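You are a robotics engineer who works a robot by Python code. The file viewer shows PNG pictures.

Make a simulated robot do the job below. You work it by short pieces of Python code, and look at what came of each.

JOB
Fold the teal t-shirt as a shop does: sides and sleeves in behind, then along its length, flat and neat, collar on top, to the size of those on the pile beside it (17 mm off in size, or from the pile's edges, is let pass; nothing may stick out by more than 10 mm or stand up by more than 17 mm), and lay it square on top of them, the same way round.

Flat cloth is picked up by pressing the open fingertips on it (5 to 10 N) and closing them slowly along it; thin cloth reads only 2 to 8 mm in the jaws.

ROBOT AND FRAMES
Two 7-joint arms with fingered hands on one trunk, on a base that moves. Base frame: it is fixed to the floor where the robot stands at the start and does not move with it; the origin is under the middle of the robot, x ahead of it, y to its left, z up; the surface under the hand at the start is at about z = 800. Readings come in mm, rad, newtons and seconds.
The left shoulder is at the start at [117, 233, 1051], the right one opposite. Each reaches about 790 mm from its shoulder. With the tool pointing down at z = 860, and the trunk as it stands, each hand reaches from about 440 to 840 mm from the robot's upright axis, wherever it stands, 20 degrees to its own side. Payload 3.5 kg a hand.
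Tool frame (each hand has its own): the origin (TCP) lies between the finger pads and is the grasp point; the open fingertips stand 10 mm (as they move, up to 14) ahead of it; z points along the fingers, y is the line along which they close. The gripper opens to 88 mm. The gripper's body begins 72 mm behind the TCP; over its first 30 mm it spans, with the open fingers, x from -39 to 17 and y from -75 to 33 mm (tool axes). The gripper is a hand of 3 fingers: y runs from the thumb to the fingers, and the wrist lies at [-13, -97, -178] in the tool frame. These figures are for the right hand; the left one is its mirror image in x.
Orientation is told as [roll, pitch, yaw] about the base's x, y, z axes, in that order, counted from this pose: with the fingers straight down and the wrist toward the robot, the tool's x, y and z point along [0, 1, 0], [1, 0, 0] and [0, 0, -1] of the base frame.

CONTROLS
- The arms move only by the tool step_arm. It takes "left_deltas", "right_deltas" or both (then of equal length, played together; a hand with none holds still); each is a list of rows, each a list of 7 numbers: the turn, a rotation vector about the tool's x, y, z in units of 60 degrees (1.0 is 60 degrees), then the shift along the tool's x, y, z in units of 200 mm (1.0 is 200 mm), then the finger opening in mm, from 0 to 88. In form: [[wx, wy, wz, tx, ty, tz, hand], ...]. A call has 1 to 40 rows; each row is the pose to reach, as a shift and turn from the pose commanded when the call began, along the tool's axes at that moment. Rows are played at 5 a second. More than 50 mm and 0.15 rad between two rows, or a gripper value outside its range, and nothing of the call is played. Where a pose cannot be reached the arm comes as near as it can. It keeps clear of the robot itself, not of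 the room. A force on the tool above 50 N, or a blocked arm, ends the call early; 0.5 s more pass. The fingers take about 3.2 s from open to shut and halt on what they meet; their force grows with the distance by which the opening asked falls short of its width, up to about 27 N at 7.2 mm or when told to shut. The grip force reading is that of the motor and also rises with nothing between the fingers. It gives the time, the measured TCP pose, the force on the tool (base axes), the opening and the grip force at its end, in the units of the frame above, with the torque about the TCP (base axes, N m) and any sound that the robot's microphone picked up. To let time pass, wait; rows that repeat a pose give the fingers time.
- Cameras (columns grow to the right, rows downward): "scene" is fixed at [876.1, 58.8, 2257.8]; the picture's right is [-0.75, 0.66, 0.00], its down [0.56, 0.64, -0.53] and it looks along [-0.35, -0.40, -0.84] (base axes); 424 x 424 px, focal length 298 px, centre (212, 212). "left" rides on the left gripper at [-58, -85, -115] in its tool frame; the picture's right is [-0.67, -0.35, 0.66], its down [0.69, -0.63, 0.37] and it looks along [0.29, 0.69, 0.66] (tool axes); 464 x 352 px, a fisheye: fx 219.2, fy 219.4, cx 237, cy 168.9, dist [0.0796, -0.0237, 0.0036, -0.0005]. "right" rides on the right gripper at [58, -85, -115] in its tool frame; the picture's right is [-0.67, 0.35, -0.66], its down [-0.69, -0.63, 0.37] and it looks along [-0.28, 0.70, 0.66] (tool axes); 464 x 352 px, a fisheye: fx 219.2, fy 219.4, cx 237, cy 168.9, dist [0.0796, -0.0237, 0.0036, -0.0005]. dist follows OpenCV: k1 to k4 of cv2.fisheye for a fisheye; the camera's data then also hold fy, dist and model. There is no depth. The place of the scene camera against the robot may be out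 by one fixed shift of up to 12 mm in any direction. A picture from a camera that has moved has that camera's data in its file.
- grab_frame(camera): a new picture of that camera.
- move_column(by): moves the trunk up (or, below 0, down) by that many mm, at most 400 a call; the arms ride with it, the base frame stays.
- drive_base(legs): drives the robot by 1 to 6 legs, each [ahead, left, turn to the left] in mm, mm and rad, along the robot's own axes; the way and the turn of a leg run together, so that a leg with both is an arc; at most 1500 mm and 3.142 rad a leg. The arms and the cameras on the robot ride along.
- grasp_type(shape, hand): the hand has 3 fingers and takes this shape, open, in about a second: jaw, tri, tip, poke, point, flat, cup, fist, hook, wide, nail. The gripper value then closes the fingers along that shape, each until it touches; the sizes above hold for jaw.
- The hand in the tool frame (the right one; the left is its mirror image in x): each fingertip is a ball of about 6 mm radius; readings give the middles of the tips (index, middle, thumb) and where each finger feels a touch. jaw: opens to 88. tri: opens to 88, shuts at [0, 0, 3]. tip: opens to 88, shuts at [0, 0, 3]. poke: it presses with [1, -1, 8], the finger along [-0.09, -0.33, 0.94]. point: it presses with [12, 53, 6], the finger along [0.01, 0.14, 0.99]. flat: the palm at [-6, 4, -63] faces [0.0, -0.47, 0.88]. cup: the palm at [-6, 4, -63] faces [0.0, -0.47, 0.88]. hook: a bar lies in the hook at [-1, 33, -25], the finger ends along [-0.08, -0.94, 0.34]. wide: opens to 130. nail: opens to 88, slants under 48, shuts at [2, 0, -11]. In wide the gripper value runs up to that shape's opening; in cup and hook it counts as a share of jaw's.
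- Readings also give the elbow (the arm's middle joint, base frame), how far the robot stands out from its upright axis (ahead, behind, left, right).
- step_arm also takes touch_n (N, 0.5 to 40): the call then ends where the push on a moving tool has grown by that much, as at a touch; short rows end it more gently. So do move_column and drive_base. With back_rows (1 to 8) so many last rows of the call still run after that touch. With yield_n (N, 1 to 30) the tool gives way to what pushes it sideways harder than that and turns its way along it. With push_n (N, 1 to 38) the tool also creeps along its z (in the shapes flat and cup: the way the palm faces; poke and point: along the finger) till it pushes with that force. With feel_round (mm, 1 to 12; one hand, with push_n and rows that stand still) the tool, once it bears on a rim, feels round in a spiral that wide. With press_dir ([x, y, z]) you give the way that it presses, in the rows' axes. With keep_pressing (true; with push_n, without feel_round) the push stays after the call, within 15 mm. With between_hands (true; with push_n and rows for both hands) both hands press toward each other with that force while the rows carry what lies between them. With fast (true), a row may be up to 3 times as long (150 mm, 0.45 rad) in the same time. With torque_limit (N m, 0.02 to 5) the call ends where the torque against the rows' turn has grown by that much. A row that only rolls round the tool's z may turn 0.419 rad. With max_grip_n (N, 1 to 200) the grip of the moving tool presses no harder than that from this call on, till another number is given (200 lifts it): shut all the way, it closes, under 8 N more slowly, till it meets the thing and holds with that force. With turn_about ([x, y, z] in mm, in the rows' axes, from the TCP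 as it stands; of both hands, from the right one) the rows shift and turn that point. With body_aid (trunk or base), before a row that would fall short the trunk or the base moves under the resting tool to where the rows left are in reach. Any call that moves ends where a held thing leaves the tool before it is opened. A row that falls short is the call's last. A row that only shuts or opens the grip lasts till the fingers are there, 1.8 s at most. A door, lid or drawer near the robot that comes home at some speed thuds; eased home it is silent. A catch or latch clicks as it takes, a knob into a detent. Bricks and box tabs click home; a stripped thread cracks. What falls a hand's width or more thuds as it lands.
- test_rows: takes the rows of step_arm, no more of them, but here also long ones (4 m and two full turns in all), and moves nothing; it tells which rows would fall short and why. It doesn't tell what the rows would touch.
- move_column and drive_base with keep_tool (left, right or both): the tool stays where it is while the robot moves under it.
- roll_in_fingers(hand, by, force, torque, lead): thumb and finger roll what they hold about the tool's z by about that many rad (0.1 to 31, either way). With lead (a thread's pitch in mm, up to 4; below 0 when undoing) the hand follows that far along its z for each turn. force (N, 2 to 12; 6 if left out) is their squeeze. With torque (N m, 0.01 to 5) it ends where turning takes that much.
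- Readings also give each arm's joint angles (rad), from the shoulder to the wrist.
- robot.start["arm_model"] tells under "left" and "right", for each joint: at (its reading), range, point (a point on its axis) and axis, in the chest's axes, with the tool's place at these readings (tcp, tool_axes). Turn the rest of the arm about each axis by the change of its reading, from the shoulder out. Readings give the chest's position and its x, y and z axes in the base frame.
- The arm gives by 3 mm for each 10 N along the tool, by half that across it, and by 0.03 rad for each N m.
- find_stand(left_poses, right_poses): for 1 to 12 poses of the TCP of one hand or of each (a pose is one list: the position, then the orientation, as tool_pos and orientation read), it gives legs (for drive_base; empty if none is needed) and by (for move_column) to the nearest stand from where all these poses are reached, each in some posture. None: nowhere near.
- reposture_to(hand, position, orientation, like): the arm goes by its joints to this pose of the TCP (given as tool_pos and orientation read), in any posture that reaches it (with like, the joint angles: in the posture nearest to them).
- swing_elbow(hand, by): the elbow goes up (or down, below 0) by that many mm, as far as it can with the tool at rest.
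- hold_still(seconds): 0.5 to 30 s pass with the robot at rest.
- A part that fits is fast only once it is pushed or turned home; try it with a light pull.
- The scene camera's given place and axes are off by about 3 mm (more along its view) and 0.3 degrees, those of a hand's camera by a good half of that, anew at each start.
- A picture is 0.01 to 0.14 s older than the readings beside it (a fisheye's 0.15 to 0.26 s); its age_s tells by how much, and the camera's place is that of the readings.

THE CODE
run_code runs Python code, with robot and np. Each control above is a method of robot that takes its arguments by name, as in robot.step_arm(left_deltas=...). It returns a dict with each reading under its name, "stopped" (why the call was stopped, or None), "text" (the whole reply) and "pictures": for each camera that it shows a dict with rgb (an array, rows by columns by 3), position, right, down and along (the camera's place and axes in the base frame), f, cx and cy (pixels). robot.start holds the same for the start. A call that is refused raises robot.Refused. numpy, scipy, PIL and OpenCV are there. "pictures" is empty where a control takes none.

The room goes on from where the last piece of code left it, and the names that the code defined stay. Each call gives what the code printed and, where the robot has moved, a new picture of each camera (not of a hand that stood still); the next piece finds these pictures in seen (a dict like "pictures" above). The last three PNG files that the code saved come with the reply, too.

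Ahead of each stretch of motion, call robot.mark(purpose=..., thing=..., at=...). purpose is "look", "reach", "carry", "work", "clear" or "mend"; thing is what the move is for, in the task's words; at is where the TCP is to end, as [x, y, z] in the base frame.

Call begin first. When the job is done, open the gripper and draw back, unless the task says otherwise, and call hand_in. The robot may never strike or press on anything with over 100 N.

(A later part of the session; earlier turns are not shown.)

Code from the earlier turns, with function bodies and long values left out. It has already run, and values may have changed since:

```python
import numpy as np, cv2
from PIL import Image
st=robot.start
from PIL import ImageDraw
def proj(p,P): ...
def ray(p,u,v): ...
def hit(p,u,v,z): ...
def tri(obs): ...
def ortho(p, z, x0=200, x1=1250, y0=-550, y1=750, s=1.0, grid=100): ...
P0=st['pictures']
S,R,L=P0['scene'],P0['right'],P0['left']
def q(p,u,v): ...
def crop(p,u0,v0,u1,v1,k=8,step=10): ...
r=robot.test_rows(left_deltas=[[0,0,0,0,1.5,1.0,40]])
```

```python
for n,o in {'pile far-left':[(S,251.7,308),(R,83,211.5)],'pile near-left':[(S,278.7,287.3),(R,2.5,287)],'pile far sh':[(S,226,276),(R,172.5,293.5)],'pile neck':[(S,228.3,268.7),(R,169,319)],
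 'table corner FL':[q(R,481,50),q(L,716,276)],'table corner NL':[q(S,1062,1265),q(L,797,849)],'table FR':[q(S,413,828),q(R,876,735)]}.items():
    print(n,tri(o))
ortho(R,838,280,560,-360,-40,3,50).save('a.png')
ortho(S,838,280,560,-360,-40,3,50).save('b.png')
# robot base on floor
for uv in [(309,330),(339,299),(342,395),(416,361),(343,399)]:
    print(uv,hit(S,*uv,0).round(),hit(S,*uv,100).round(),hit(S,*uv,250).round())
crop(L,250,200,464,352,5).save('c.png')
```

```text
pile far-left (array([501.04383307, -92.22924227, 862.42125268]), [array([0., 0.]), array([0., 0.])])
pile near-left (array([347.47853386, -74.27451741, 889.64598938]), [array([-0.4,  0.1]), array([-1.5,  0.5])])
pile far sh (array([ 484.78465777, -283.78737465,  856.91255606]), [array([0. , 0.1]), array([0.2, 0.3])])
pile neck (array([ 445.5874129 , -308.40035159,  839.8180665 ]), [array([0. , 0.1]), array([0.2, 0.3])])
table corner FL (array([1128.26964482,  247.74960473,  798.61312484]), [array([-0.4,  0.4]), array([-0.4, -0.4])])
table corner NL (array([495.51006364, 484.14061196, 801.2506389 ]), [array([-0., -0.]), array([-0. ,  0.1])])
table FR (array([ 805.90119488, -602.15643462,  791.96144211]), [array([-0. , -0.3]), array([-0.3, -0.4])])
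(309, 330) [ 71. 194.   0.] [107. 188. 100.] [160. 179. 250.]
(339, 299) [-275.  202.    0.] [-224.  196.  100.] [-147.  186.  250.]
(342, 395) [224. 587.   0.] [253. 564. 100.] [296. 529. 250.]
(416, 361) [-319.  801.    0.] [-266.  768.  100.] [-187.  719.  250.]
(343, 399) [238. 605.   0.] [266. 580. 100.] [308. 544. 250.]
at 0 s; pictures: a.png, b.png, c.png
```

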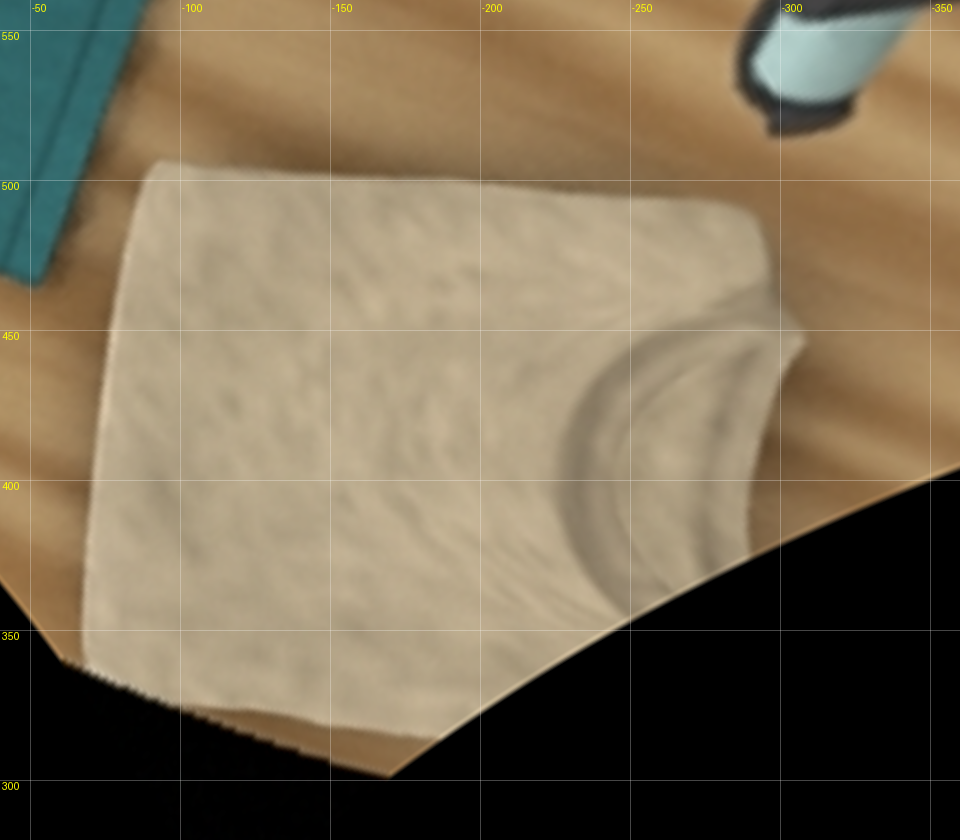

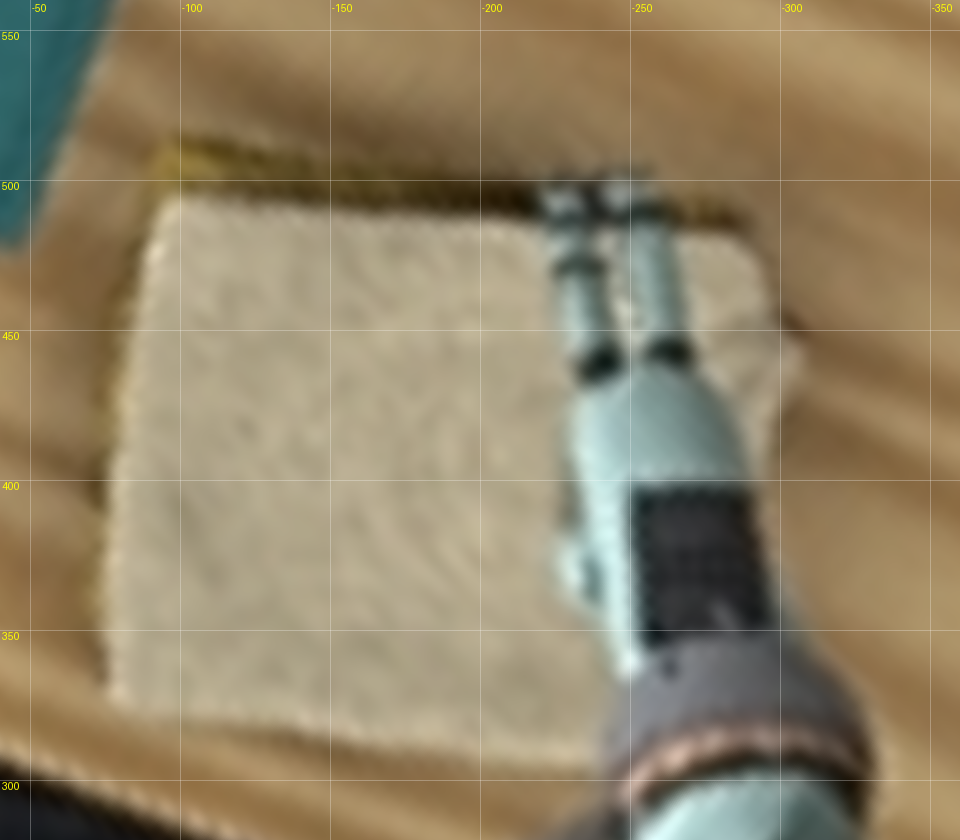

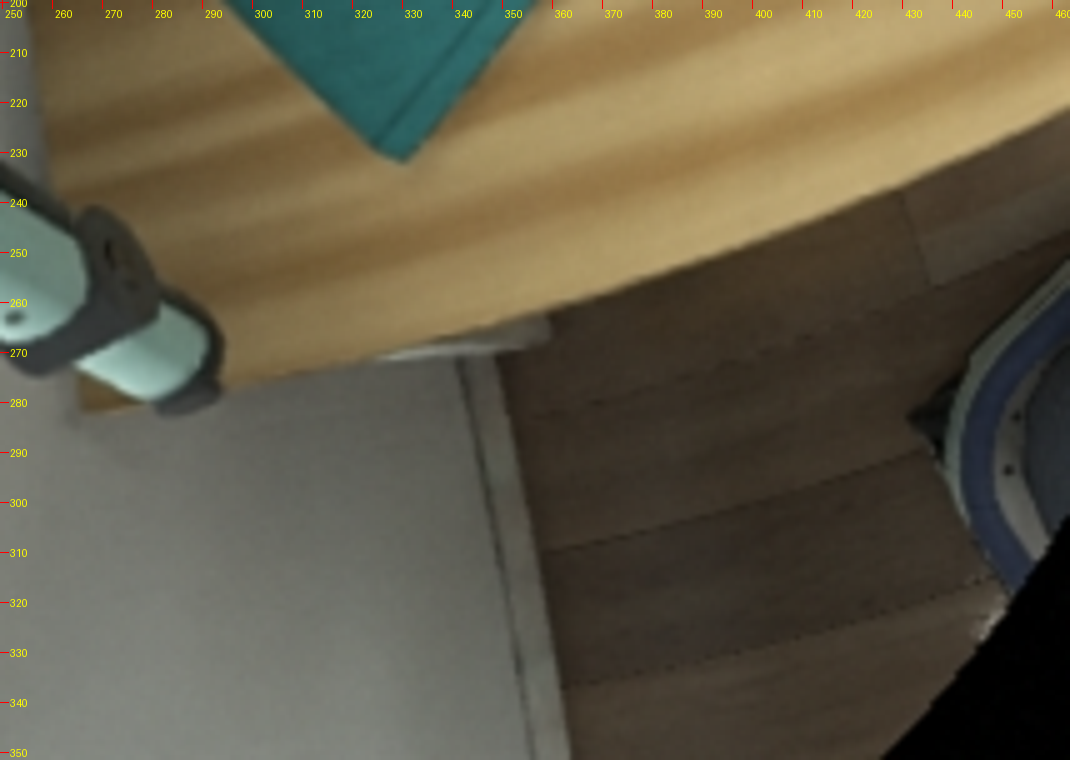

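```python
TH=np.radians(-20.6)
def Rz(a): return np.array([[np.cos(a),-np.sin(a),0],[np.sin(a),np.cos(a),0],[0,0,1]])
def Ry(a): return np.array([[np.cos(a),0,np.sin(a)],[0,1,0],[-np.sin(a),0,np.cos(a)]])
def Rx(a): return np.array([[1,0,0],[0,np.cos(a),-np.sin(a)],[0,np.sin(a),np.cos(a)]])
RT=Rz(TH)
def T2B(p): return np.asarray(p,float)@RT.T
def B2T(p): return np.asarray(p,float)@RT
def orthoT(p,z,u0=280,u1=980,v0=-300,v1=640,s=1.3,grid=50):
    us=np.arange(u1,u0,-1/s); vs=np.arange(v1,v0,-1/s)
    U,V=np.meshgrid(us,vs,indexing='ij')
    uv=proj(p,T2B(np.stack([U,V,np.full_like(U,z)],-1))).astype(np.float32)
    im=cv2.remap(p['rgb'],uv[...,0],uv[...,1],cv2.INTER_CUBIC)
    I=Image.fromarray(im);D=ImageDraw.Draw(I,'RGBA')
    if grid:
        for x in range(int(np.ceil(u0/grid))*grid,u1,grid):
            D.line([(0,(u1-x)*s),(I.width,(u1-x)*s)],fill=(255,255,255,50));D.text((2,(u1-x)*s),str(x),fill=(255,255,0))
        for y in range(int(np.ceil(v0/grid))*grid,v1,grid):
            D.line([((v1-y)*s,0),((v1-y)*s,I.height)],fill=(255,255,255,50));D.text(((v1-y)*s+2,2),str(y),fill=(255,255,0))
    return I
orthoT(L,807,320,920,50,640,2).save('a.png')
orthoT(R,807,320,920,50,640,2).save('b.png')
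def hity(p,u,v,y):
    d=ray(p,u,v); return p['position']+d*(y-p['position'][1])/d[1]
for uv in [(302,247),(290,258),(282,273),(288,277),(305,292),(320,301),(335,302),(350,288),(306,322),(300,305)]:
    print(uv,[hity(S,*uv,y).round() for y in (-130,0,130)])
crop(S,260,230,370,340,10).point(lambda x:min(255,int(x*2.5))).save('c.png')
```

```text
(302, 247) [array([ 124., -130.,  929.]), array([ 642.,    0., 1844.]), array([1160.,  130., 2759.])]
(290, 258) [array([ 214., -130.,  932.]), array([ 670.,    0., 1845.]), array([1126.,  130., 2758.])]
(282, 273) [array([ 211., -130.,  728.]), array([ 669.,   -0., 1781.]), array([1127.,  130., 2835.])]
(288, 277) [array([  45., -130.,  367.]), array([ 617.,   -0., 1669.]), array([1190.,  130., 2971.])]
(305, 292) [array([-2240.,  -130., -4781.]), array([-94.,   0.,  66.]), array([2051.,  130., 4912.])]
(320, 301) [array([4234., -130., 9613.]), array([1922.,    0., 4549.]), array([-390.,  130., -516.])]
(335, 302) [array([2406., -130., 5370.]), array([1352.,    0., 3227.]), array([ 299.,  130., 1084.])]
(350, 288) [array([2515., -130., 5137.]), array([1386.,    0., 3154.]), array([ 258.,  130., 1172.])]
(306, 322) [array([2708., -130., 7227.]), array([1446.,   -0., 3805.]), array([185., 130., 384.])]
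(300, 305) [array([ -6793.,   -130., -17105.]), array([-1512.,     0., -3773.]), array([3768.,  130., 9560.])]
at 0 s; pictures: a.png, b.png, c.png
```

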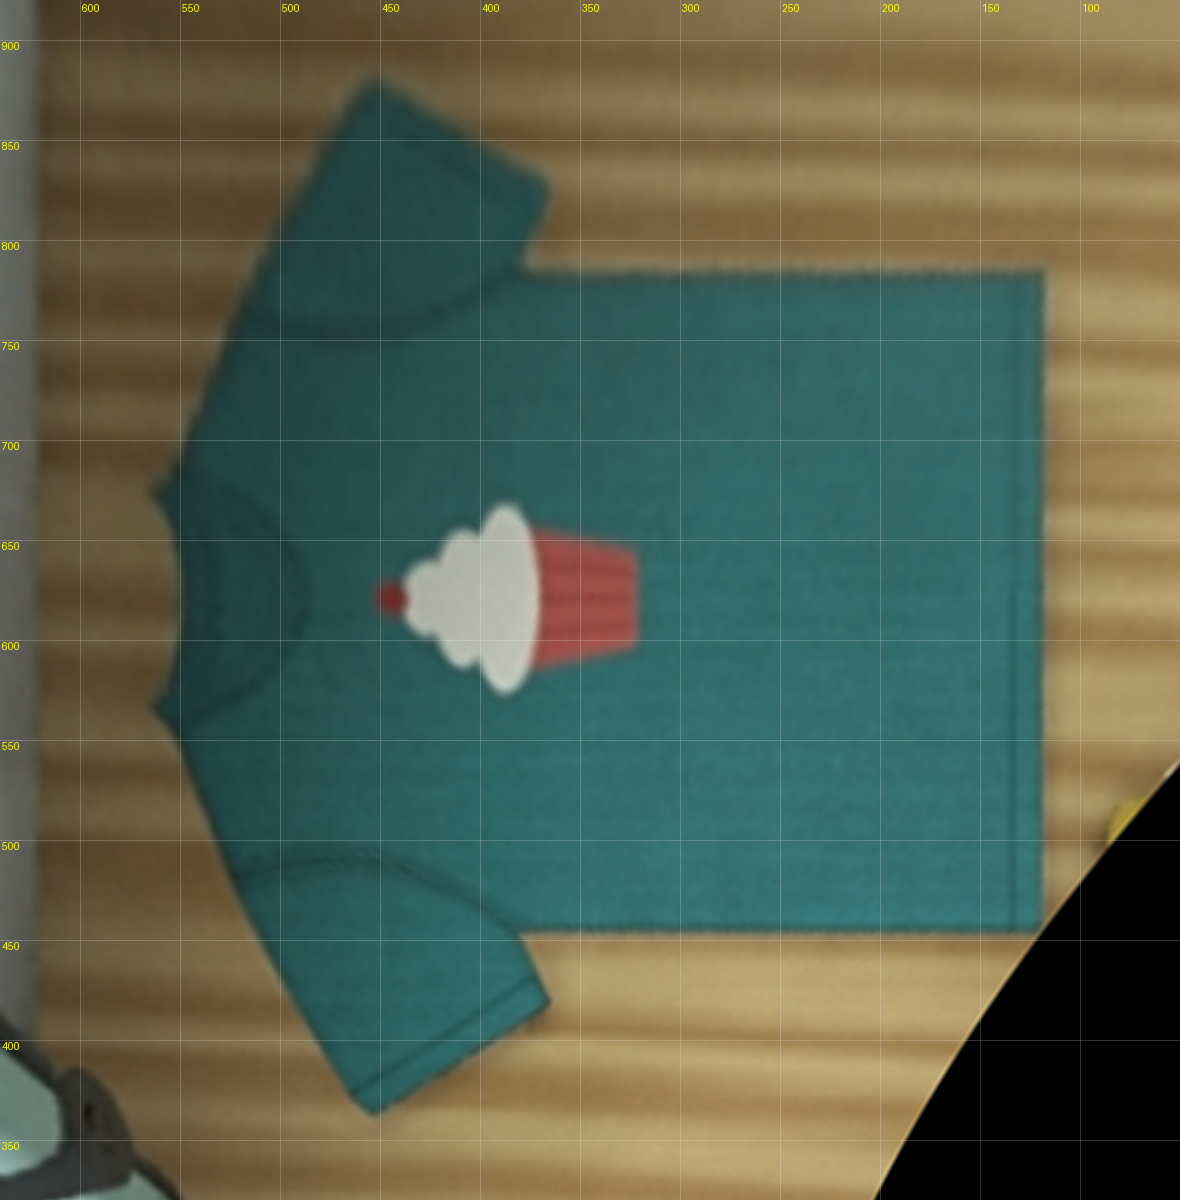

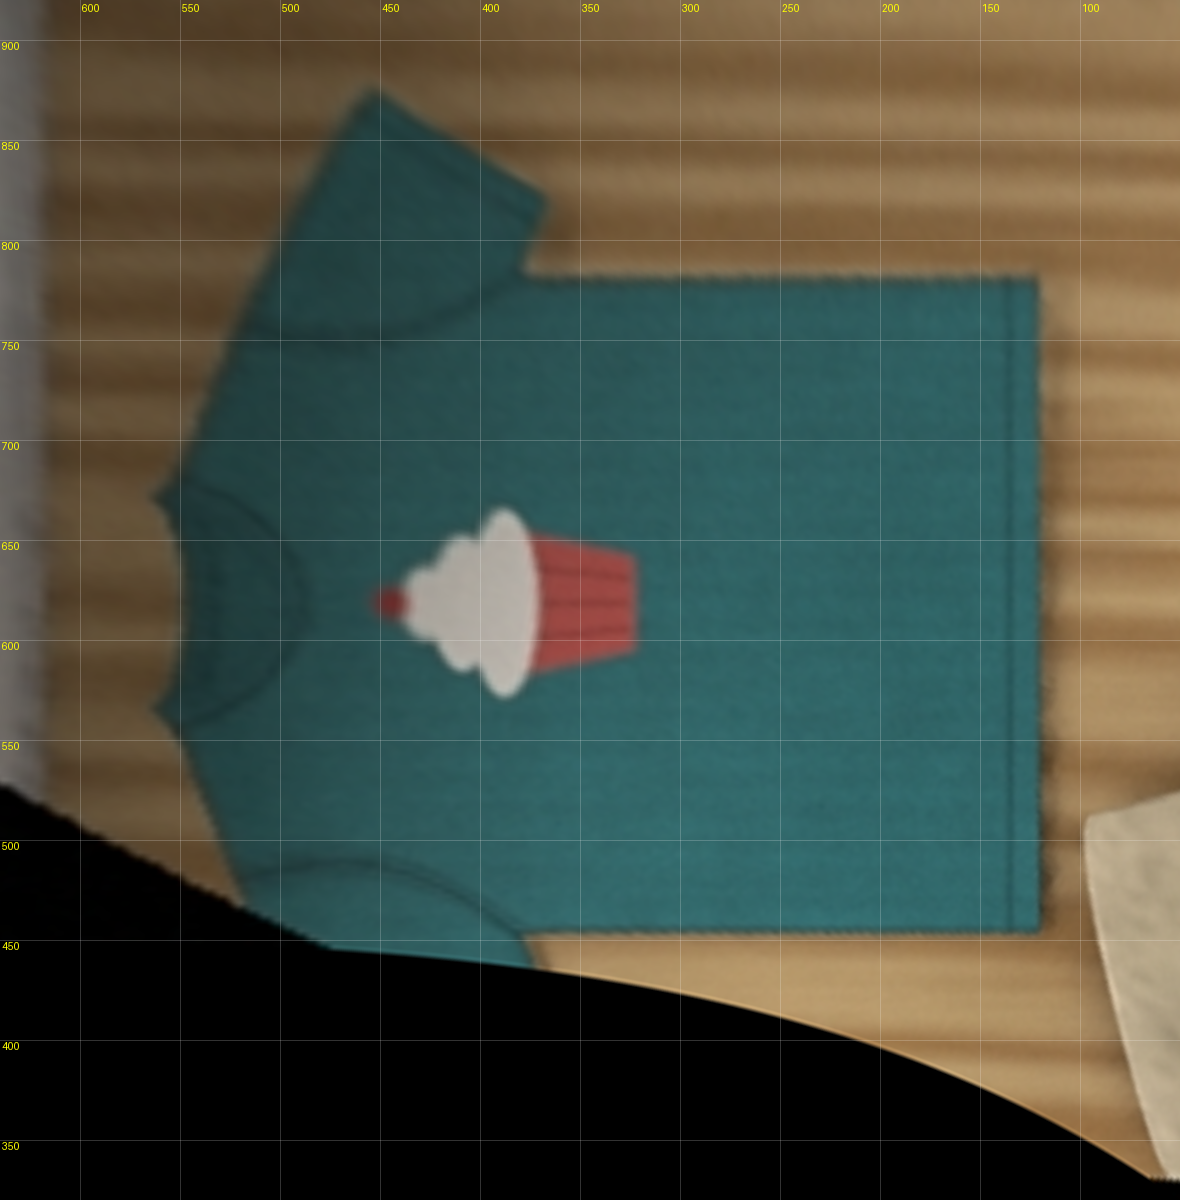

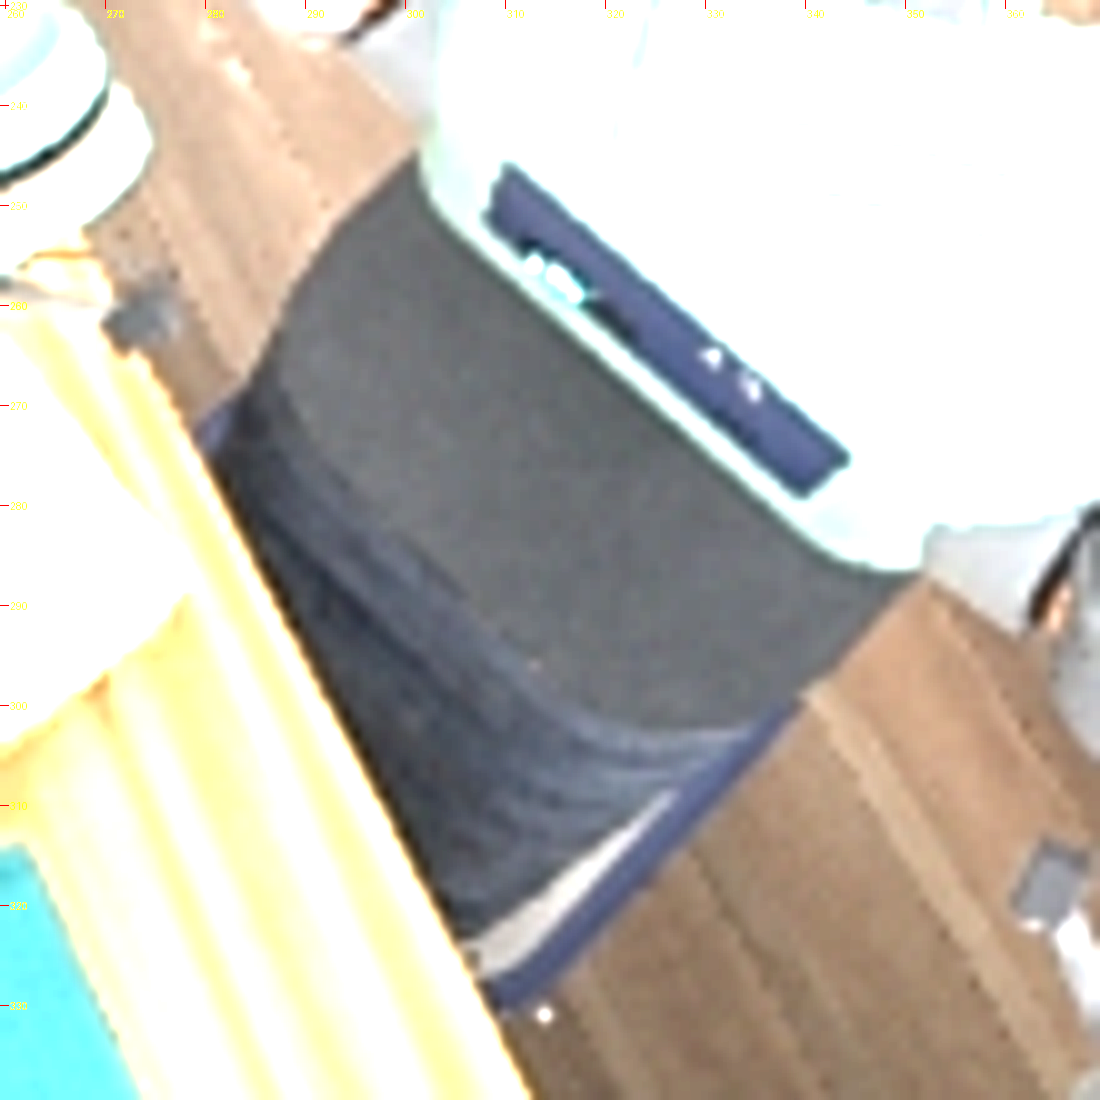

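```python
from scipy.spatial.transform import Rotation as Rot
from scipy.interpolate import PchipInterpolator
R0=np.array([[0,1,0],[1,0,0],[0,0,-1.]]).T
last=st
def oriR(o): return Rz(o[2])@Ry(o[1])@Rx(o[0])@R0
def cur(h,r=None):
    r=r or last
    return np.array(r[h+'_tool_pos']),oriR(r[h+'_orientation'])
def W(w):
    # w=(u,v,z,yaw_deg(table),tilt_deg(fingers forward),roll_deg,open)
    return T2B(w[:3]),Rz(TH+np.radians(w[3]))@Ry(-np.radians(w[4]))@Rx(np.radians(w[5]))@R0
def curW(h,r=None):
    r=r or last
    p,Rm=cur(h,r); e=Rot.from_matrix(RT.T@Rm@R0.T).as_euler('xyz',degrees=True)
    return np.r_[B2T(p),e[2],-e[1],e[0],r[h+'_width']]
def rows_from(h,ws,xf=None):
    p0,Rc=cur(h); out=[]
    for w in ws:
        p,Rm=W(w)
        if xf is not None: p=xf[0]@p+xf[1]; Rm=xf[0]@Rm
        out.append([*(Rot.from_matrix(Rc.T@Rm).as_rotvec()/(np.pi/3)),*(Rc.T@(p-p0)/200),float(np.clip(w[6],0,88))])
    return [[float(x) for x in r] for r in out]
def basepose(r=None):
    r=r or last
    x,y,a=r['robot x, y, heading']; return np.array([x,y,0.]),a
def xf_for(u,v,hdeg):
    b,a=basepose(); b1=T2B([u,v,0]); a1=TH+np.radians(hdeg)
    M=Rz(a-a1); return M,b-M@b1
def test(Lw=None,Rw=None,stand=None):
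    xf=xf_for(*stand) if stand else None
    kw={}
    if Lw is not None: kw['left_deltas']=rows_from('left',Lw,xf)
    if Rw is not None: kw['right_deltas']=rows_from('right',Rw,xf)
    try: t=robot.test_rows(**kw)['text']
    except robot.Refused as e: t='REFUSED '+str(e)
    return '\n'.join(l for l in t.split('\n') if 'fingertips' not in l)
print(curW('left'),curW('right'))
Lw=[[708,512,812,0,0,0,60],[740,515,1000,0,25,0,0],[790,520,1150,0,45,0,0],[620,522,990,0,35,0,0],[450,522,822,0,20,0,0]]
Rw=[[w[0],w[1]-373,*w[2:]] for w in Lw]
for s in [(60,15,6),(60,30,5),(50,20,8),(65,40,5)]:
    print(s,test(Lw,Rw,s))
```

```text
[ 3.21203454e+02  4.17615267e+02  1.12460000e+03  2.07145916e+01
 -1.14591559e-01 -1.14591559e-01  8.78000000e+01] [ 5.44373148e+02  1.14663066e+01  1.09890000e+03  2.04854084e+01
 -1.14591559e-01  3.18055468e-15  8.75000000e+01]
(60, 15, 6) right hand would fall short: row 5 (row 5: the arm would meet the robot's body; short by 36.0 mm and 0.035 rad; another posture of the arm reaches the last pose; with body_aid the robot looks for a place from which the rows are in reach)
(60, 30, 5) right hand would fall short: row 5 (row 5: the arm would meet the robot's body; short by 30.0 mm and 0.035 rad; another posture of the arm reaches the last pose; with body_aid the robot looks for a place from which the rows are in reach)
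(50, 20, 8) every row is in reach
(65, 40, 5) right hand would fall short: row 5 (row 5: the arm would meet the robot's body; short by 24.0 mm and 0.017 rad; another posture of the arm reaches the last pose; with body_aid the robot looks for a place from which the rows are in reach)
at 0 s; pictures: scene
```

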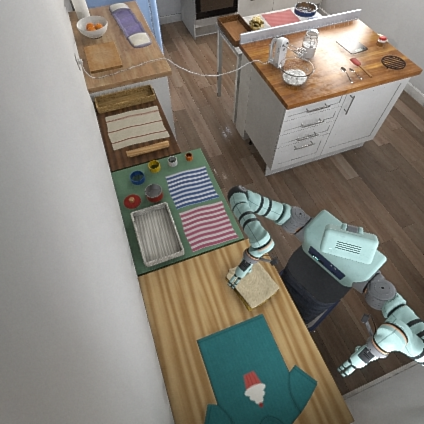

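```python
np.set_printoptions(suppress=True,precision=1,linewidth=160)
Lw=[[708,512,900,0,0,0,60],[708,512,808,0,0,0,60],[730,515,1000,0,25,0,0],[815,520,1150,0,50,0,0],[800,520,1110,0,48,0,0],[640,522,980,0,35,0,0],[470,522,822,0,20,0,0],[450,522,900,0,10,0,0]]
Rw=[[w[0],w[1]-373,*w[2:]] for w in Lw]
L2=[[775,440,900,0,10,0,60],[775,440,808,0,0,0,60],[620,440,950,0,10,0,0],[480,440,830,0,15,0,0]]
R2=[[700,150,900,0,0,0,60],[700,150,808,0,0,0,60],[620,150,880,0,10,0,0],[560,150,825,0,15,0,0]]
for s in [(50,20,8),(45,30,6),(40,40,5),(55,30,8),(50,10,10)]:
    print(s,test(Lw+L2,Rw+R2,s))
# length fold
L3=[[470,520,900,70,0,0,60],[470,520,812,70,0,0,60],[470,340,1000,70,0,0,0],[470,150,835,70,0,0,0]]
R3=[[610,520,900,105,0,0,60],[610,520,812,105,0,0,60],[610,340,1000,105,0,0,0],[610,150,835,105,0,0,0]]
for s in [(50,20,8),(50,20,30),(50,20,45),(50,60,45),(50,0,55),(50,-50,50)]:
    print(s,test(L3,R3,s))
```

```text
(50, 20, 8) every row is in reach
(45, 30, 6) every row is in reach
(40, 40, 5) every row is in reach
(55, 30, 8) every row is in reach
(50, 10, 10) every row is in reach
(50, 20, 8) right hand would fall short: row 1, 2, 3, 4 (row 1: joint 7 at its end (1 is at the shoulder); short by 305.0 mm and 0.82 rad; another posture of the arm reaches the last pose; with body_aid the robot looks for a place from which the rows are in reach)
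(50, 20, 30) left hand would fall short: row 4 (row 4: the arm would meet the robot's body; short by 48.0 mm and 0.0 rad; another posture of the arm reaches the last pose; with body_aid the robot looks for a place from which the rows are in reach)
right hand would fall short: row 1, 2, 3, 4 (row 1: joint 7 at its end (1 is at the shoulder); short by 217.0 mm and 0.628 rad; another posture of the arm reaches the last pose; with body_aid the robot looks for a place from which the rows are in reach)
(50, 20, 45) left hand would fall short: row 4 (row 4: the arm would meet the robot's body; short by 105.0 mm and 0.0 rad; no clear posture reaches the last pose from here; it does with the base -71.0 mm ahead and -71.0 to the left; it does with the tool turned by [-0.244, 0.087, 0.0] rad about the base axes; with body_aid the robot looks for a place from which the rows are in reach)
right hand would fall short: row 1, 2, 3, 4 (row 1: joint 7 at its end (1 is at the shoulder); short by 164.0 mm and 0.524 rad; another posture of the arm reaches the last pose; with body_aid the robot looks for a place from which the rows are in reach)
(50, 60, 45) left hand would fall short: row 4 (row 4: the arm would meet the robot's body; short by 157.0 mm and 0.0 rad; no clear posture reaches the last pose from here; it does with the base 0.0 mm ahead and -100.0 to the left; with body_aid the robot looks for a place from which the rows are in reach)
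right hand would fall short: row 1, 2, 3, 4 (row 1: joint 7 at its end (1 is at the shoulder); short by 144.0 mm and 0.506 rad; another posture of the arm reaches the last pose; with body_aid the robot looks for a place from which the rows are in reach)
(50, 0, 55) left hand would fall short: row 3, 4 (row 3: the arm would meet the other arm; short by 138.0 mm and 0.0 rad; no clear posture reaches the last pose from here; it does with the base -71.0 mm ahead and -71.0 to the left; it does with the tool turned by [-0.506, -0.14, 0.0] rad about the base axes; with body_aid the robot looks for a place from which the rows are in reach)
right hand would fall short: row 1, 2, 3, 4 (row 1: joint 7 at its end (1 is at the shoulder); short by 149.0 mm and 0.419 rad; another posture of the arm reaches the last pose; with body_aid the robot looks for a place from which the rows are in reach)
(50, -50, 50) left hand would fall short: row 3, 4 (row 3: the arm would meet the other arm; short by 87.0 mm and 0.0 rad; no clear posture reaches the last pose from here; it does with the base -71.0 mm ahead and -71.0 to the left; it does with the tool turned by [-0.087, 0.244, 0.0] rad about the base axes; with body_aid the robot looks for a place from which the rows are in reach)
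right hand would fall short: row 1, 2, 3, 4 (row 1: joint 7 at its end (1 is at the shoulder); short by 186.0 mm and 0.489 rad; another posture of the arm reaches the last pose; with body_aid the robot looks for a place from which the rows are in reach)
at 0 s; pictures: scene
```

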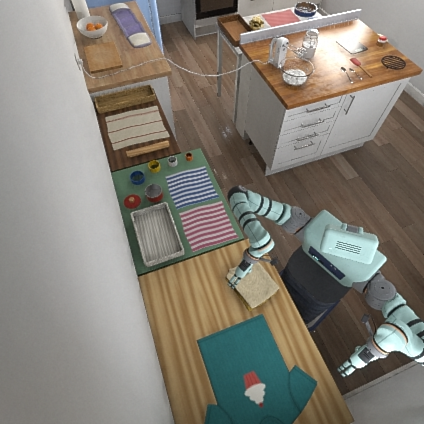

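```python
AM=st['arm_model']
def fk(h,q):
    m=AM[h]; pts=[np.array(p) for p in m['point']]; ax=[np.array(a)/np.linalg.norm(a) for a in m['axis']]
    Rm=np.eye(3); t=np.zeros(3); out=[]; axs=[]
    for i in range(7):
        out.append(Rm@pts[i]+t); axs.append(Rm@ax[i])
        Ri=Rot.from_rotvec(ax[i]*(q[i]-m['at'][i])).as_matrix()
        t=Rm@(pts[i]-Ri@pts[i])+t; Rm=Rm@Ri
    return Rm@np.array(m['tcp'])+t, Rm@np.array(m['tool_axes']).T, np.array(out), np.array(axs)
C0=np.array(st['chest position'])-np.r_[st['robot x, y, heading'][:2],0]; CA0=np.array(st['chest axes']).T
def chest_for(stand):
    M=Rz(TH+np.radians(stand[2])); return T2B([stand[0],stand[1],0])+M@C0, M@CA0
def ik(h,w,stand,q0,it=80):
    c,A=chest_for(stand); p,Rm=W(w); p=A.T@(p-c); Rm=A.T@Rm
    q=np.array(q0,float); rg=np.array(AM[h]['range'])
    for _ in range(it):
        t,Rt,pts,axs=fk(h,q)
        e=np.r_[(p-t)/200,Rot.from_matrix(Rm@Rt.T).as_rotvec()]
        if np.linalg.norm(e)<2e-3: break
        J=np.r_[np.cross(axs,t-pts).T/200,axs.T]
        dq=J.T@np.linalg.solve(J@J.T+0.003*np.eye(6),e)
        dq*=min(1,0.3/np.abs(dq).max()); q=np.clip(q+dq,rg[:,0]+.02,rg[:,1]-.02)
    return q,np.linalg.norm(e),B2T(A@pts[3]+c)
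rng=np.random.default_rng(0)
def sols(h,w,stand,n=60):
    rg=np.array(AM[h]['range']); out=[]
    for _ in range(n):
        q,e,el=ik(h,w,stand,rng.uniform(rg[:,0],rg[:,1]),60)
        if e<3e-3: out.append(np.r_[q,el])
    return np.array(sorted(out,key=lambda r:(np.sign(r[5]),r[9])))
np.set_printoptions(precision=2)
for w,s in [([708,139,812,0,0,0,60],(50,20,8)),([610,520,812,105,0,0,60],(50,40,45)),([450,250,812,115,0,0,60],(0,-300,45))]:
    print(w);print(sols('right',w,s,40))
for w,s in [([708,512,812,0,0,0,60],(50,20,8)),([320,220,812,85,0,0,60],(0,-300,45))]:
    print(w);print(sols('left',w,s,40))
```

```text
[708, 139, 812, 0, 0, 0, 60]
[[   1.29   -0.17   -0.07    1.11    0.27   -1.84    1.19  404.51  -44.34  886.03]
 [   1.29   -0.14   -0.13    1.11    0.33   -1.86    1.23  409.64  -50.89  886.92]
 [   1.29   -0.3     0.14    1.11    0.03   -1.77    1.04  384.97  -18.69  887.46]
 [   1.3    -0.35    0.23    1.11   -0.05   -1.73    0.98  378.36   -9.5   890.07]
 [   1.33    0.     -0.36    1.11    0.58   -1.89    1.4   431.96  -78.22  897.13]
 [   1.35    0.06   -0.45    1.11    0.67   -1.89    1.46  440.85  -88.88  904.03]
 [   1.53    0.29   -0.94    1.12    1.09   -1.75    1.71  477.23 -126.35  961.14]
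 [   1.65    0.36   -1.17    1.13    1.23   -1.64    1.77  486.6  -132.73  993.84]
 [   2.14    0.33   -2.09    1.13    1.76   -1.01    1.82  472.34  -89.01 1120.  ]
 [   2.32    0.17   -2.49    1.12    2.1    -0.71    1.68  442.06  -42.81 1149.53]
 [   1.37    0.1    -0.53    1.11    2.69    1.88   -2.83  447.59  -96.38  910.84]
 [   1.67    0.37   -1.21    1.13   -2.84    1.61   -2.32  487.82 -133.   1000.41]
 [   1.67    0.37   -1.21    1.13   -2.84    1.61   -2.32  487.82 -133.   1000.42]
 [   1.78    0.4    -1.41    1.13   -2.63    1.49   -2.18  491.06 -131.53 1031.09]
 [   1.8     0.41   -1.45    1.13   -2.59    1.47   -2.16  491.22 -130.79 1036.62]
 [   1.91    0.41   -1.65    1.13   -2.39    1.33   -2.05  489.67 -123.21 1065.04]
 [   2.34    0.14   -2.55    1.12   -1.31    0.66   -1.84  436.83  -35.26 1151.27]]
[610, 520, 812, 105, 0, 0, 60]
[]
[450, 250, 812, 115, 0, 0, 60]
[]
[708, 512, 812, 0, 0, 0, 60]
[[   1.21    0.47    0.51    0.95    0.75   -1.66    0.04  369.06  394.17  906.4 ]
 [   1.26    0.38    0.71    0.96    0.58   -1.69   -0.06  380.84  372.04  910.02]
 [   1.15    0.73   -0.02    0.94    1.16   -1.49    0.22  341.68  450.44  923.1 ]
 [   1.41    0.26    1.09    0.96    0.23   -1.66   -0.28  401.88  336.28  931.54]
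 [   1.51    0.22    1.32    0.96    0.01   -1.6    -0.42  412.85  320.15  952.52]
 [   1.51    0.22    1.32    0.96    0.01   -1.6    -0.42  413.11  319.8   953.13]
 [   1.25    1.     -0.68    0.95    1.56   -1.17    0.3   325.9   492.26  978.1 ]
 [   1.49    1.13   -1.27    0.96    1.87   -0.9     0.26  327.78  499.99 1031.46]
 [   1.99    0.38    2.43    0.96   -1.11   -1.04   -0.99  426.47  324.16 1081.23]
 [   1.85    1.1    -2.06    0.96    2.43   -0.59   -0.01  346.29  478.58 1091.59]
 [   1.97    1.03   -2.38    0.95    2.84   -0.5    -0.26  358.81  459.7  1110.75]
 [   1.22    0.45    0.56    0.95    2.84    1.67    2.14  371.86  389.05  906.96]
 [   1.15    0.73   -0.02    0.94   -2.84    1.49    2.5   341.63  450.73  923.44]
 [   1.4     0.27    1.07    0.96    2.38    1.66    1.87  401.17  337.71  930.65]
 [   1.2     0.92   -0.45    0.95   -2.43    1.28    2.72  328.76  482.41  957.46]
 [   1.2     0.93   -0.47    0.95   -2.41    1.28    2.72  328.43  483.33  958.98]
 [   1.86    0.27    2.09    0.96    1.71    1.25    1.6   430.28  307.62 1041.92]
 [   2.02    0.43    2.55    0.95    1.39    0.97    1.61  423.5   332.8  1092.2 ]
 [   1.92    1.06   -2.25    0.96   -0.75    0.53    2.73  353.59  467.85 1103.65]
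 [   2.02    0.98   -2.55    0.95   -0.27    0.48    2.47  366.27  447.54 1118.65]
 [   2.02    0.98   -2.55    0.95   -0.27    0.48    2.47  366.27  447.54 1118.65]]
[320, 220, 812, 85, 0, 0, 60]
[[   0.98    0.04   -0.16    1.68    0.65   -2.62    1.94   77.07   63.95  817.55]
 [   0.98   -0.25    0.11    1.68    0.06   -2.28    1.43  109.34   -7.35  818.9 ]
 [   0.99   -0.33    0.19    1.68   -0.08   -2.18    1.32  118.11  -25.32  824.31]
 [   1.     -0.36    0.23    1.68   -0.14   -2.14    1.26  122.16  -33.43  827.51]
 [   1.     -0.38    0.25    1.68   -0.18   -2.11    1.23  124.7   -38.29  829.76]
 [   1.9     0.82   -1.71    1.71    1.65   -1.77    2.64   47.59  215.98 1095.12]
 [   1.     -0.37    0.24    1.68    1.52    2.12    2.93  123.48  -35.98  828.66]
 [   1.     -0.38    0.25    1.68    1.51    2.11    2.93  124.69  -38.3   829.75]
 [   1.02    0.19   -0.31    1.68    1.73    2.76    2.98   61.16  102.81  830.02]
 [   1.02    0.19   -0.31    1.68    1.73    2.76    2.98   61.02  103.16  830.17]
 [   1.02    0.2    -0.31    1.68    1.73    2.76    2.98   60.73  103.85  830.47]
 [   1.13    0.45   -0.57    1.69    2.11    2.77   -2.98   39.41  163.03  872.58]
 [   1.28    0.63   -0.83    1.7     2.61    2.56   -2.54   29.53  200.11  924.3 ]
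 [   1.7     0.82   -1.44    1.71   -2.84    2.     -1.81   35.8   225.16 1046.45]
 [   1.7     0.82   -1.44    1.71   -2.84    2.     -1.81   35.8   225.15 1046.47]
 [   1.7     0.82   -1.44    1.71   -2.84    2.     -1.81   35.81  225.15 1046.5 ]
 [   1.7     0.82   -1.44    1.71   -2.84    2.     -1.81   35.81  225.15 1046.5 ]]
at 0 s; pictures: none, as the robot has not moved
```

```python
np.set_printoptions(precision=1)
from scipy.interpolate import CubicSpline
def show(r):
    print('t',r['time'],'stopped:',r['stopped'],'base',np.r_[B2T(basepose(r)[0])[:2],np.degrees(basepose(r)[1]-TH)],'chest',r['chest position'])
    for h in('left','right'):
        print(h,curW(h,r),'F',B2T(r[h+'_force']),'grip',r[h+'_grasp_force'],'elbow',B2T(r[h+'_elbow']).round(),'tips',r[h+'_fingertips'],'q',r[h+'_joint angles'])
    std={'time','stopped','text','pictures','trunk travel left (down, up)','robot x, y, heading','stands out','chest position','chest axes'}
    for k in r:
        if k in std or any(k.endswith(e) for e in('_tool_pos','_orientation','_force','_moment','_width','_shape','_fingertips','_joint angles','_elbow')): continue
        print('  ',k,':',r[k])
def path(wl,wr,step=32,ease=True,start=None,n=None):
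    # wl/wr: lists of waypoints (same count) or None; begins at the present pose
    A=[];hs=[]
    for h,w in(('left',wl),('right',wr)):
        if w is not None:
            s=curW(h) if start is None else np.array(start[h],float)
            if start is None and w[0][6]==0 and s[6]<15: s[6]=0
            A.append(np.vstack([s,np.array(w,float)]));hs.append(h)
    d=np.max([np.maximum(np.linalg.norm(np.diff(a[:,:3],axis=0),axis=1),np.linalg.norm(np.diff(a[:,3:6],axis=0),axis=1)*step/6.0) for a in A],0)
    s=np.r_[0,np.cumsum(np.maximum(d,1e-3))]
    if n is None: n=int(np.ceil(s[-1]/step))+(3 if ease else 0)
    v=np.ones(n)
    if ease and n>4: v[0]=.35;v[1]=.75;v[-1]=.25;v[-2]=.5;v[-3]=.8
    t=np.cumsum(v)/v.sum()*s[-1]
    out={h:PchipInterpolator(s,a)(t) for h,a in zip(hs,A)}
    return out.get('left'),out.get('right')
def run(Lw=None,Rw=None,**kw):
    global last
    if Lw is not None: kw['left_deltas']=rows_from('left',Lw)
    if Rw is not None: kw['right_deltas']=rows_from('right',Rw)
    last=robot.step_arm(**kw); show(last); return last
def drive(u,v,hdeg,**kw):
    global last
    b,a=basepose(); d=T2B([u,v,0])-b; da=TH+np.radians(hdeg)-a
    l=Rz(-(a+da/2))@d/np.sinc(da/2/np.pi)
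    last=robot.drive_base(legs=[[float(l[0]),float(l[1]),float(da)]],**kw); show(last); return last
def mark(purpose,thing,w): robot.mark(purpose=purpose,thing=thing,at=[float(x) for x in T2B(w[:3])])
mark('reach','teal t-shirt, far fold line at shoulder and hem',[708,512,812])
drive(50,20,8)
a,b=path([[670,500,930,0,0,0,64],[708,512,845,0,0,0,60]],[[690,115,930,0,0,0,64],[708,139,845,0,0,0,60]])
print(len(a),test(a,b))
```

```text
t 1.6 stopped: None base [48.6 23.2  7.9] chest [107.8, -6.8, 1042.9]
left [ 451.6  361.1 1124.3    8.1   -0.2   -0.1   87.8] F [0.4 0.7 0.2] grip 0.0 elbow [ 196.  548. 1152.] tips [[-5.1, 48.6, 1.6], [9.3, 50.1, 3.1], [0.3, -50.4, 0.7]] q [1.815, 1.658, -0.654, 2.077, 2.442, -2.136, 1.665]
right [ 581.   -84.2 1098.1    8.    -0.2    0.    87.8] F [0.1 0.5 0. ] grip 0.1 elbow [ 393. -370. 1194.] tips [[4.5, 48.5, 1.8], [-9.0, 49.5, 3.2], [0.2, -49.7, 1.0]] q [2.211, 1.368, -1.236, 1.972, -2.168, 1.881, -2.621]
17 every row is in reach
at 2 s; pictures: scene, right, left
```

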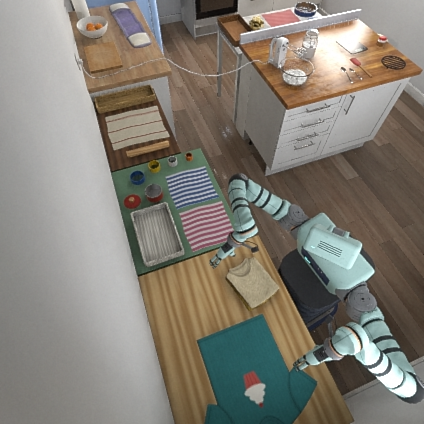

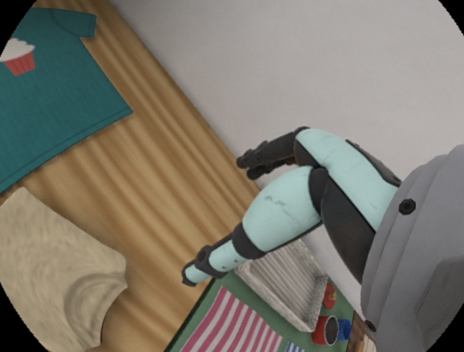

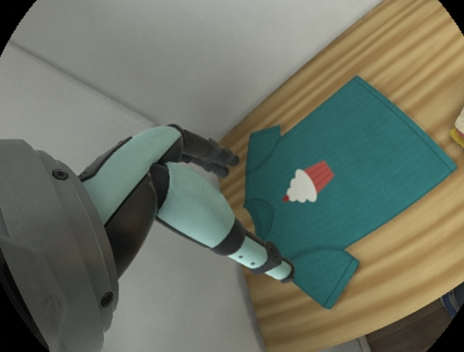

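```python
P1=dict(seen)
def elbow_vmax(w,h='left'):
    c=np.array(last['chest position']);A=np.array(last['chest axes']).T
    sh=B2T(c+A@np.array(AM[h]['point'][1])); p,Rm=W(w); wr=B2T(p+Rm@np.array([13 if h=='left' else -13,-97,-178]))
    d=np.linalg.norm(wr-sh); n=(wr-sh)/d; a_=(302**2-287**2+d*d)/(2*d); r=np.sqrt(max(302**2-a_**2,0))
    return round(sh[1]+n[1]*a_+r*np.sqrt(1-n[1]**2)),round(wr[1])
print([elbow_vmax(w) for w in a])
print(tri([(R,169,319),(P1['right'],127.5,287.5)]))
crop(P1['right'],0,175,150,352,6).save('a.png')
ims=[orthoT(p,858,300,600,-190,130,2) for p in (R,P1['right'],P1['scene'],P1['left'])]
def tile(ims,nc=2):
    w,h=ims[0].size; nr=-(-len(ims)//nc); I=Image.new('RGB',(w*nc,h*nr))
    for i,m in enumerate(ims): I.paste(m,((i%nc)*w,(i//nc)*h))
    return I
tile(ims).save('b.png')
```

```text
[(549, 368), (550, 383), (551, 402), (552, 420), (551, 436), (550, 451), (548, 465), (546, 477), (543, 488), (539, 497), (534, 505), (528, 512), (521, 517), (514, 521), (507, 523), (503, 525), (500, 525)]
(array([ 446.8, -305.7,  843.6]), [array([ 0.2, -0.6]), array([-0.1,  0.6])])
at 2 s; pictures: a.png, b.png
```

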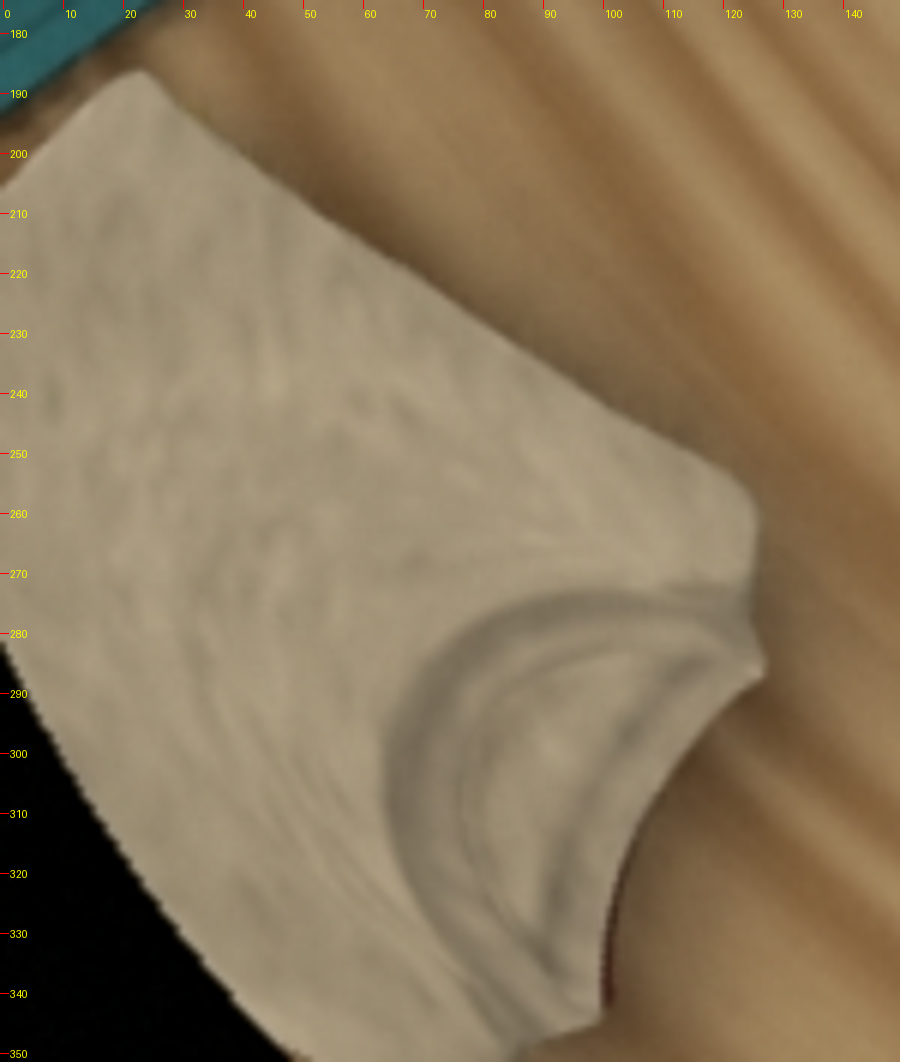

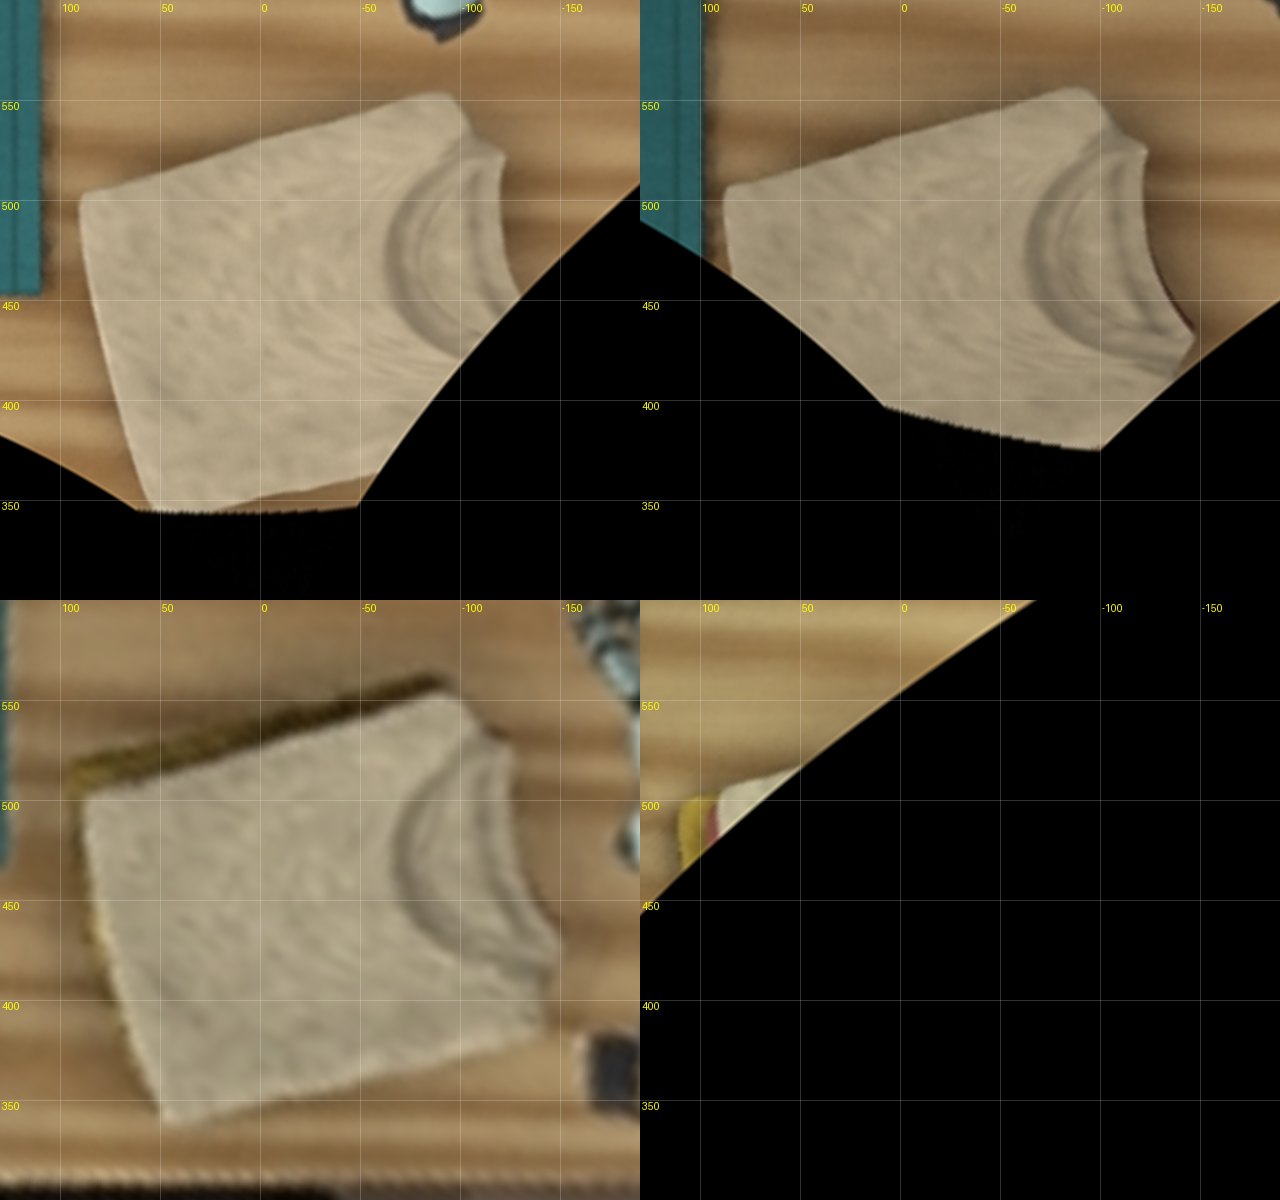

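```python
a,b=path([[670,500,930,0,0,0,64],[707,512,840,0,0,0,60]],[[690,115,930,0,0,0,64],[707,139,840,0,0,0,60]])
r=run(a,b)
def big(p,k=3): return Image.fromarray(p['rgb']).resize((p['rgb'].shape[1]*k,p['rgb'].shape[0]*k),Image.BICUBIC)
def snap(names=('left','right','scene')):
    return {n:robot.grab_frame(camera=n)['pictures'][n] for n in names}
P=snap()
tile([orthoT(P['left'],807,560,900,330,640,2),orthoT(P['right'],807,560,900,30,340,2)]).save('a.png')
```

```text
t 6.0 stopped: None base [48.6 23.2  7.9] chest [108.5, -5.6, 1043.2]
left [706.1 512.8 840.   -0.1   0.1  -0.1  59.5] F [ 1.5 -1.4  0.1] grip 0.1 elbow [320. 498. 985.] tips [[-5.1, 35.7, 3.9], [9.4, 37.5, 3.7], [-0.4, -36.6, 1.9]] q [1.255, 1.028, -0.593, 1.019, 1.553, -1.279, 0.356]
right [705.3 138.7 842.5  -0.    0.1   0.   61.2] F [ 0.7 -0.5  0.6] grip 0.0 elbow [ 491. -137. 1067.] tips [[4.3, 35.6, 2.4], [-9.0, 36.0, 2.9], [0.0, -36.3, 2.6]] q [1.885, 0.454, -1.491, 1.201, -2.52, 1.491, -2.147]
   left joints allow a turn about the tool's z of : [0.524, -1.571]
   right joints allow a turn about the tool's z of : [0.698, -0.698]
at 6 s; pictures: scene, right, left, a.png
```

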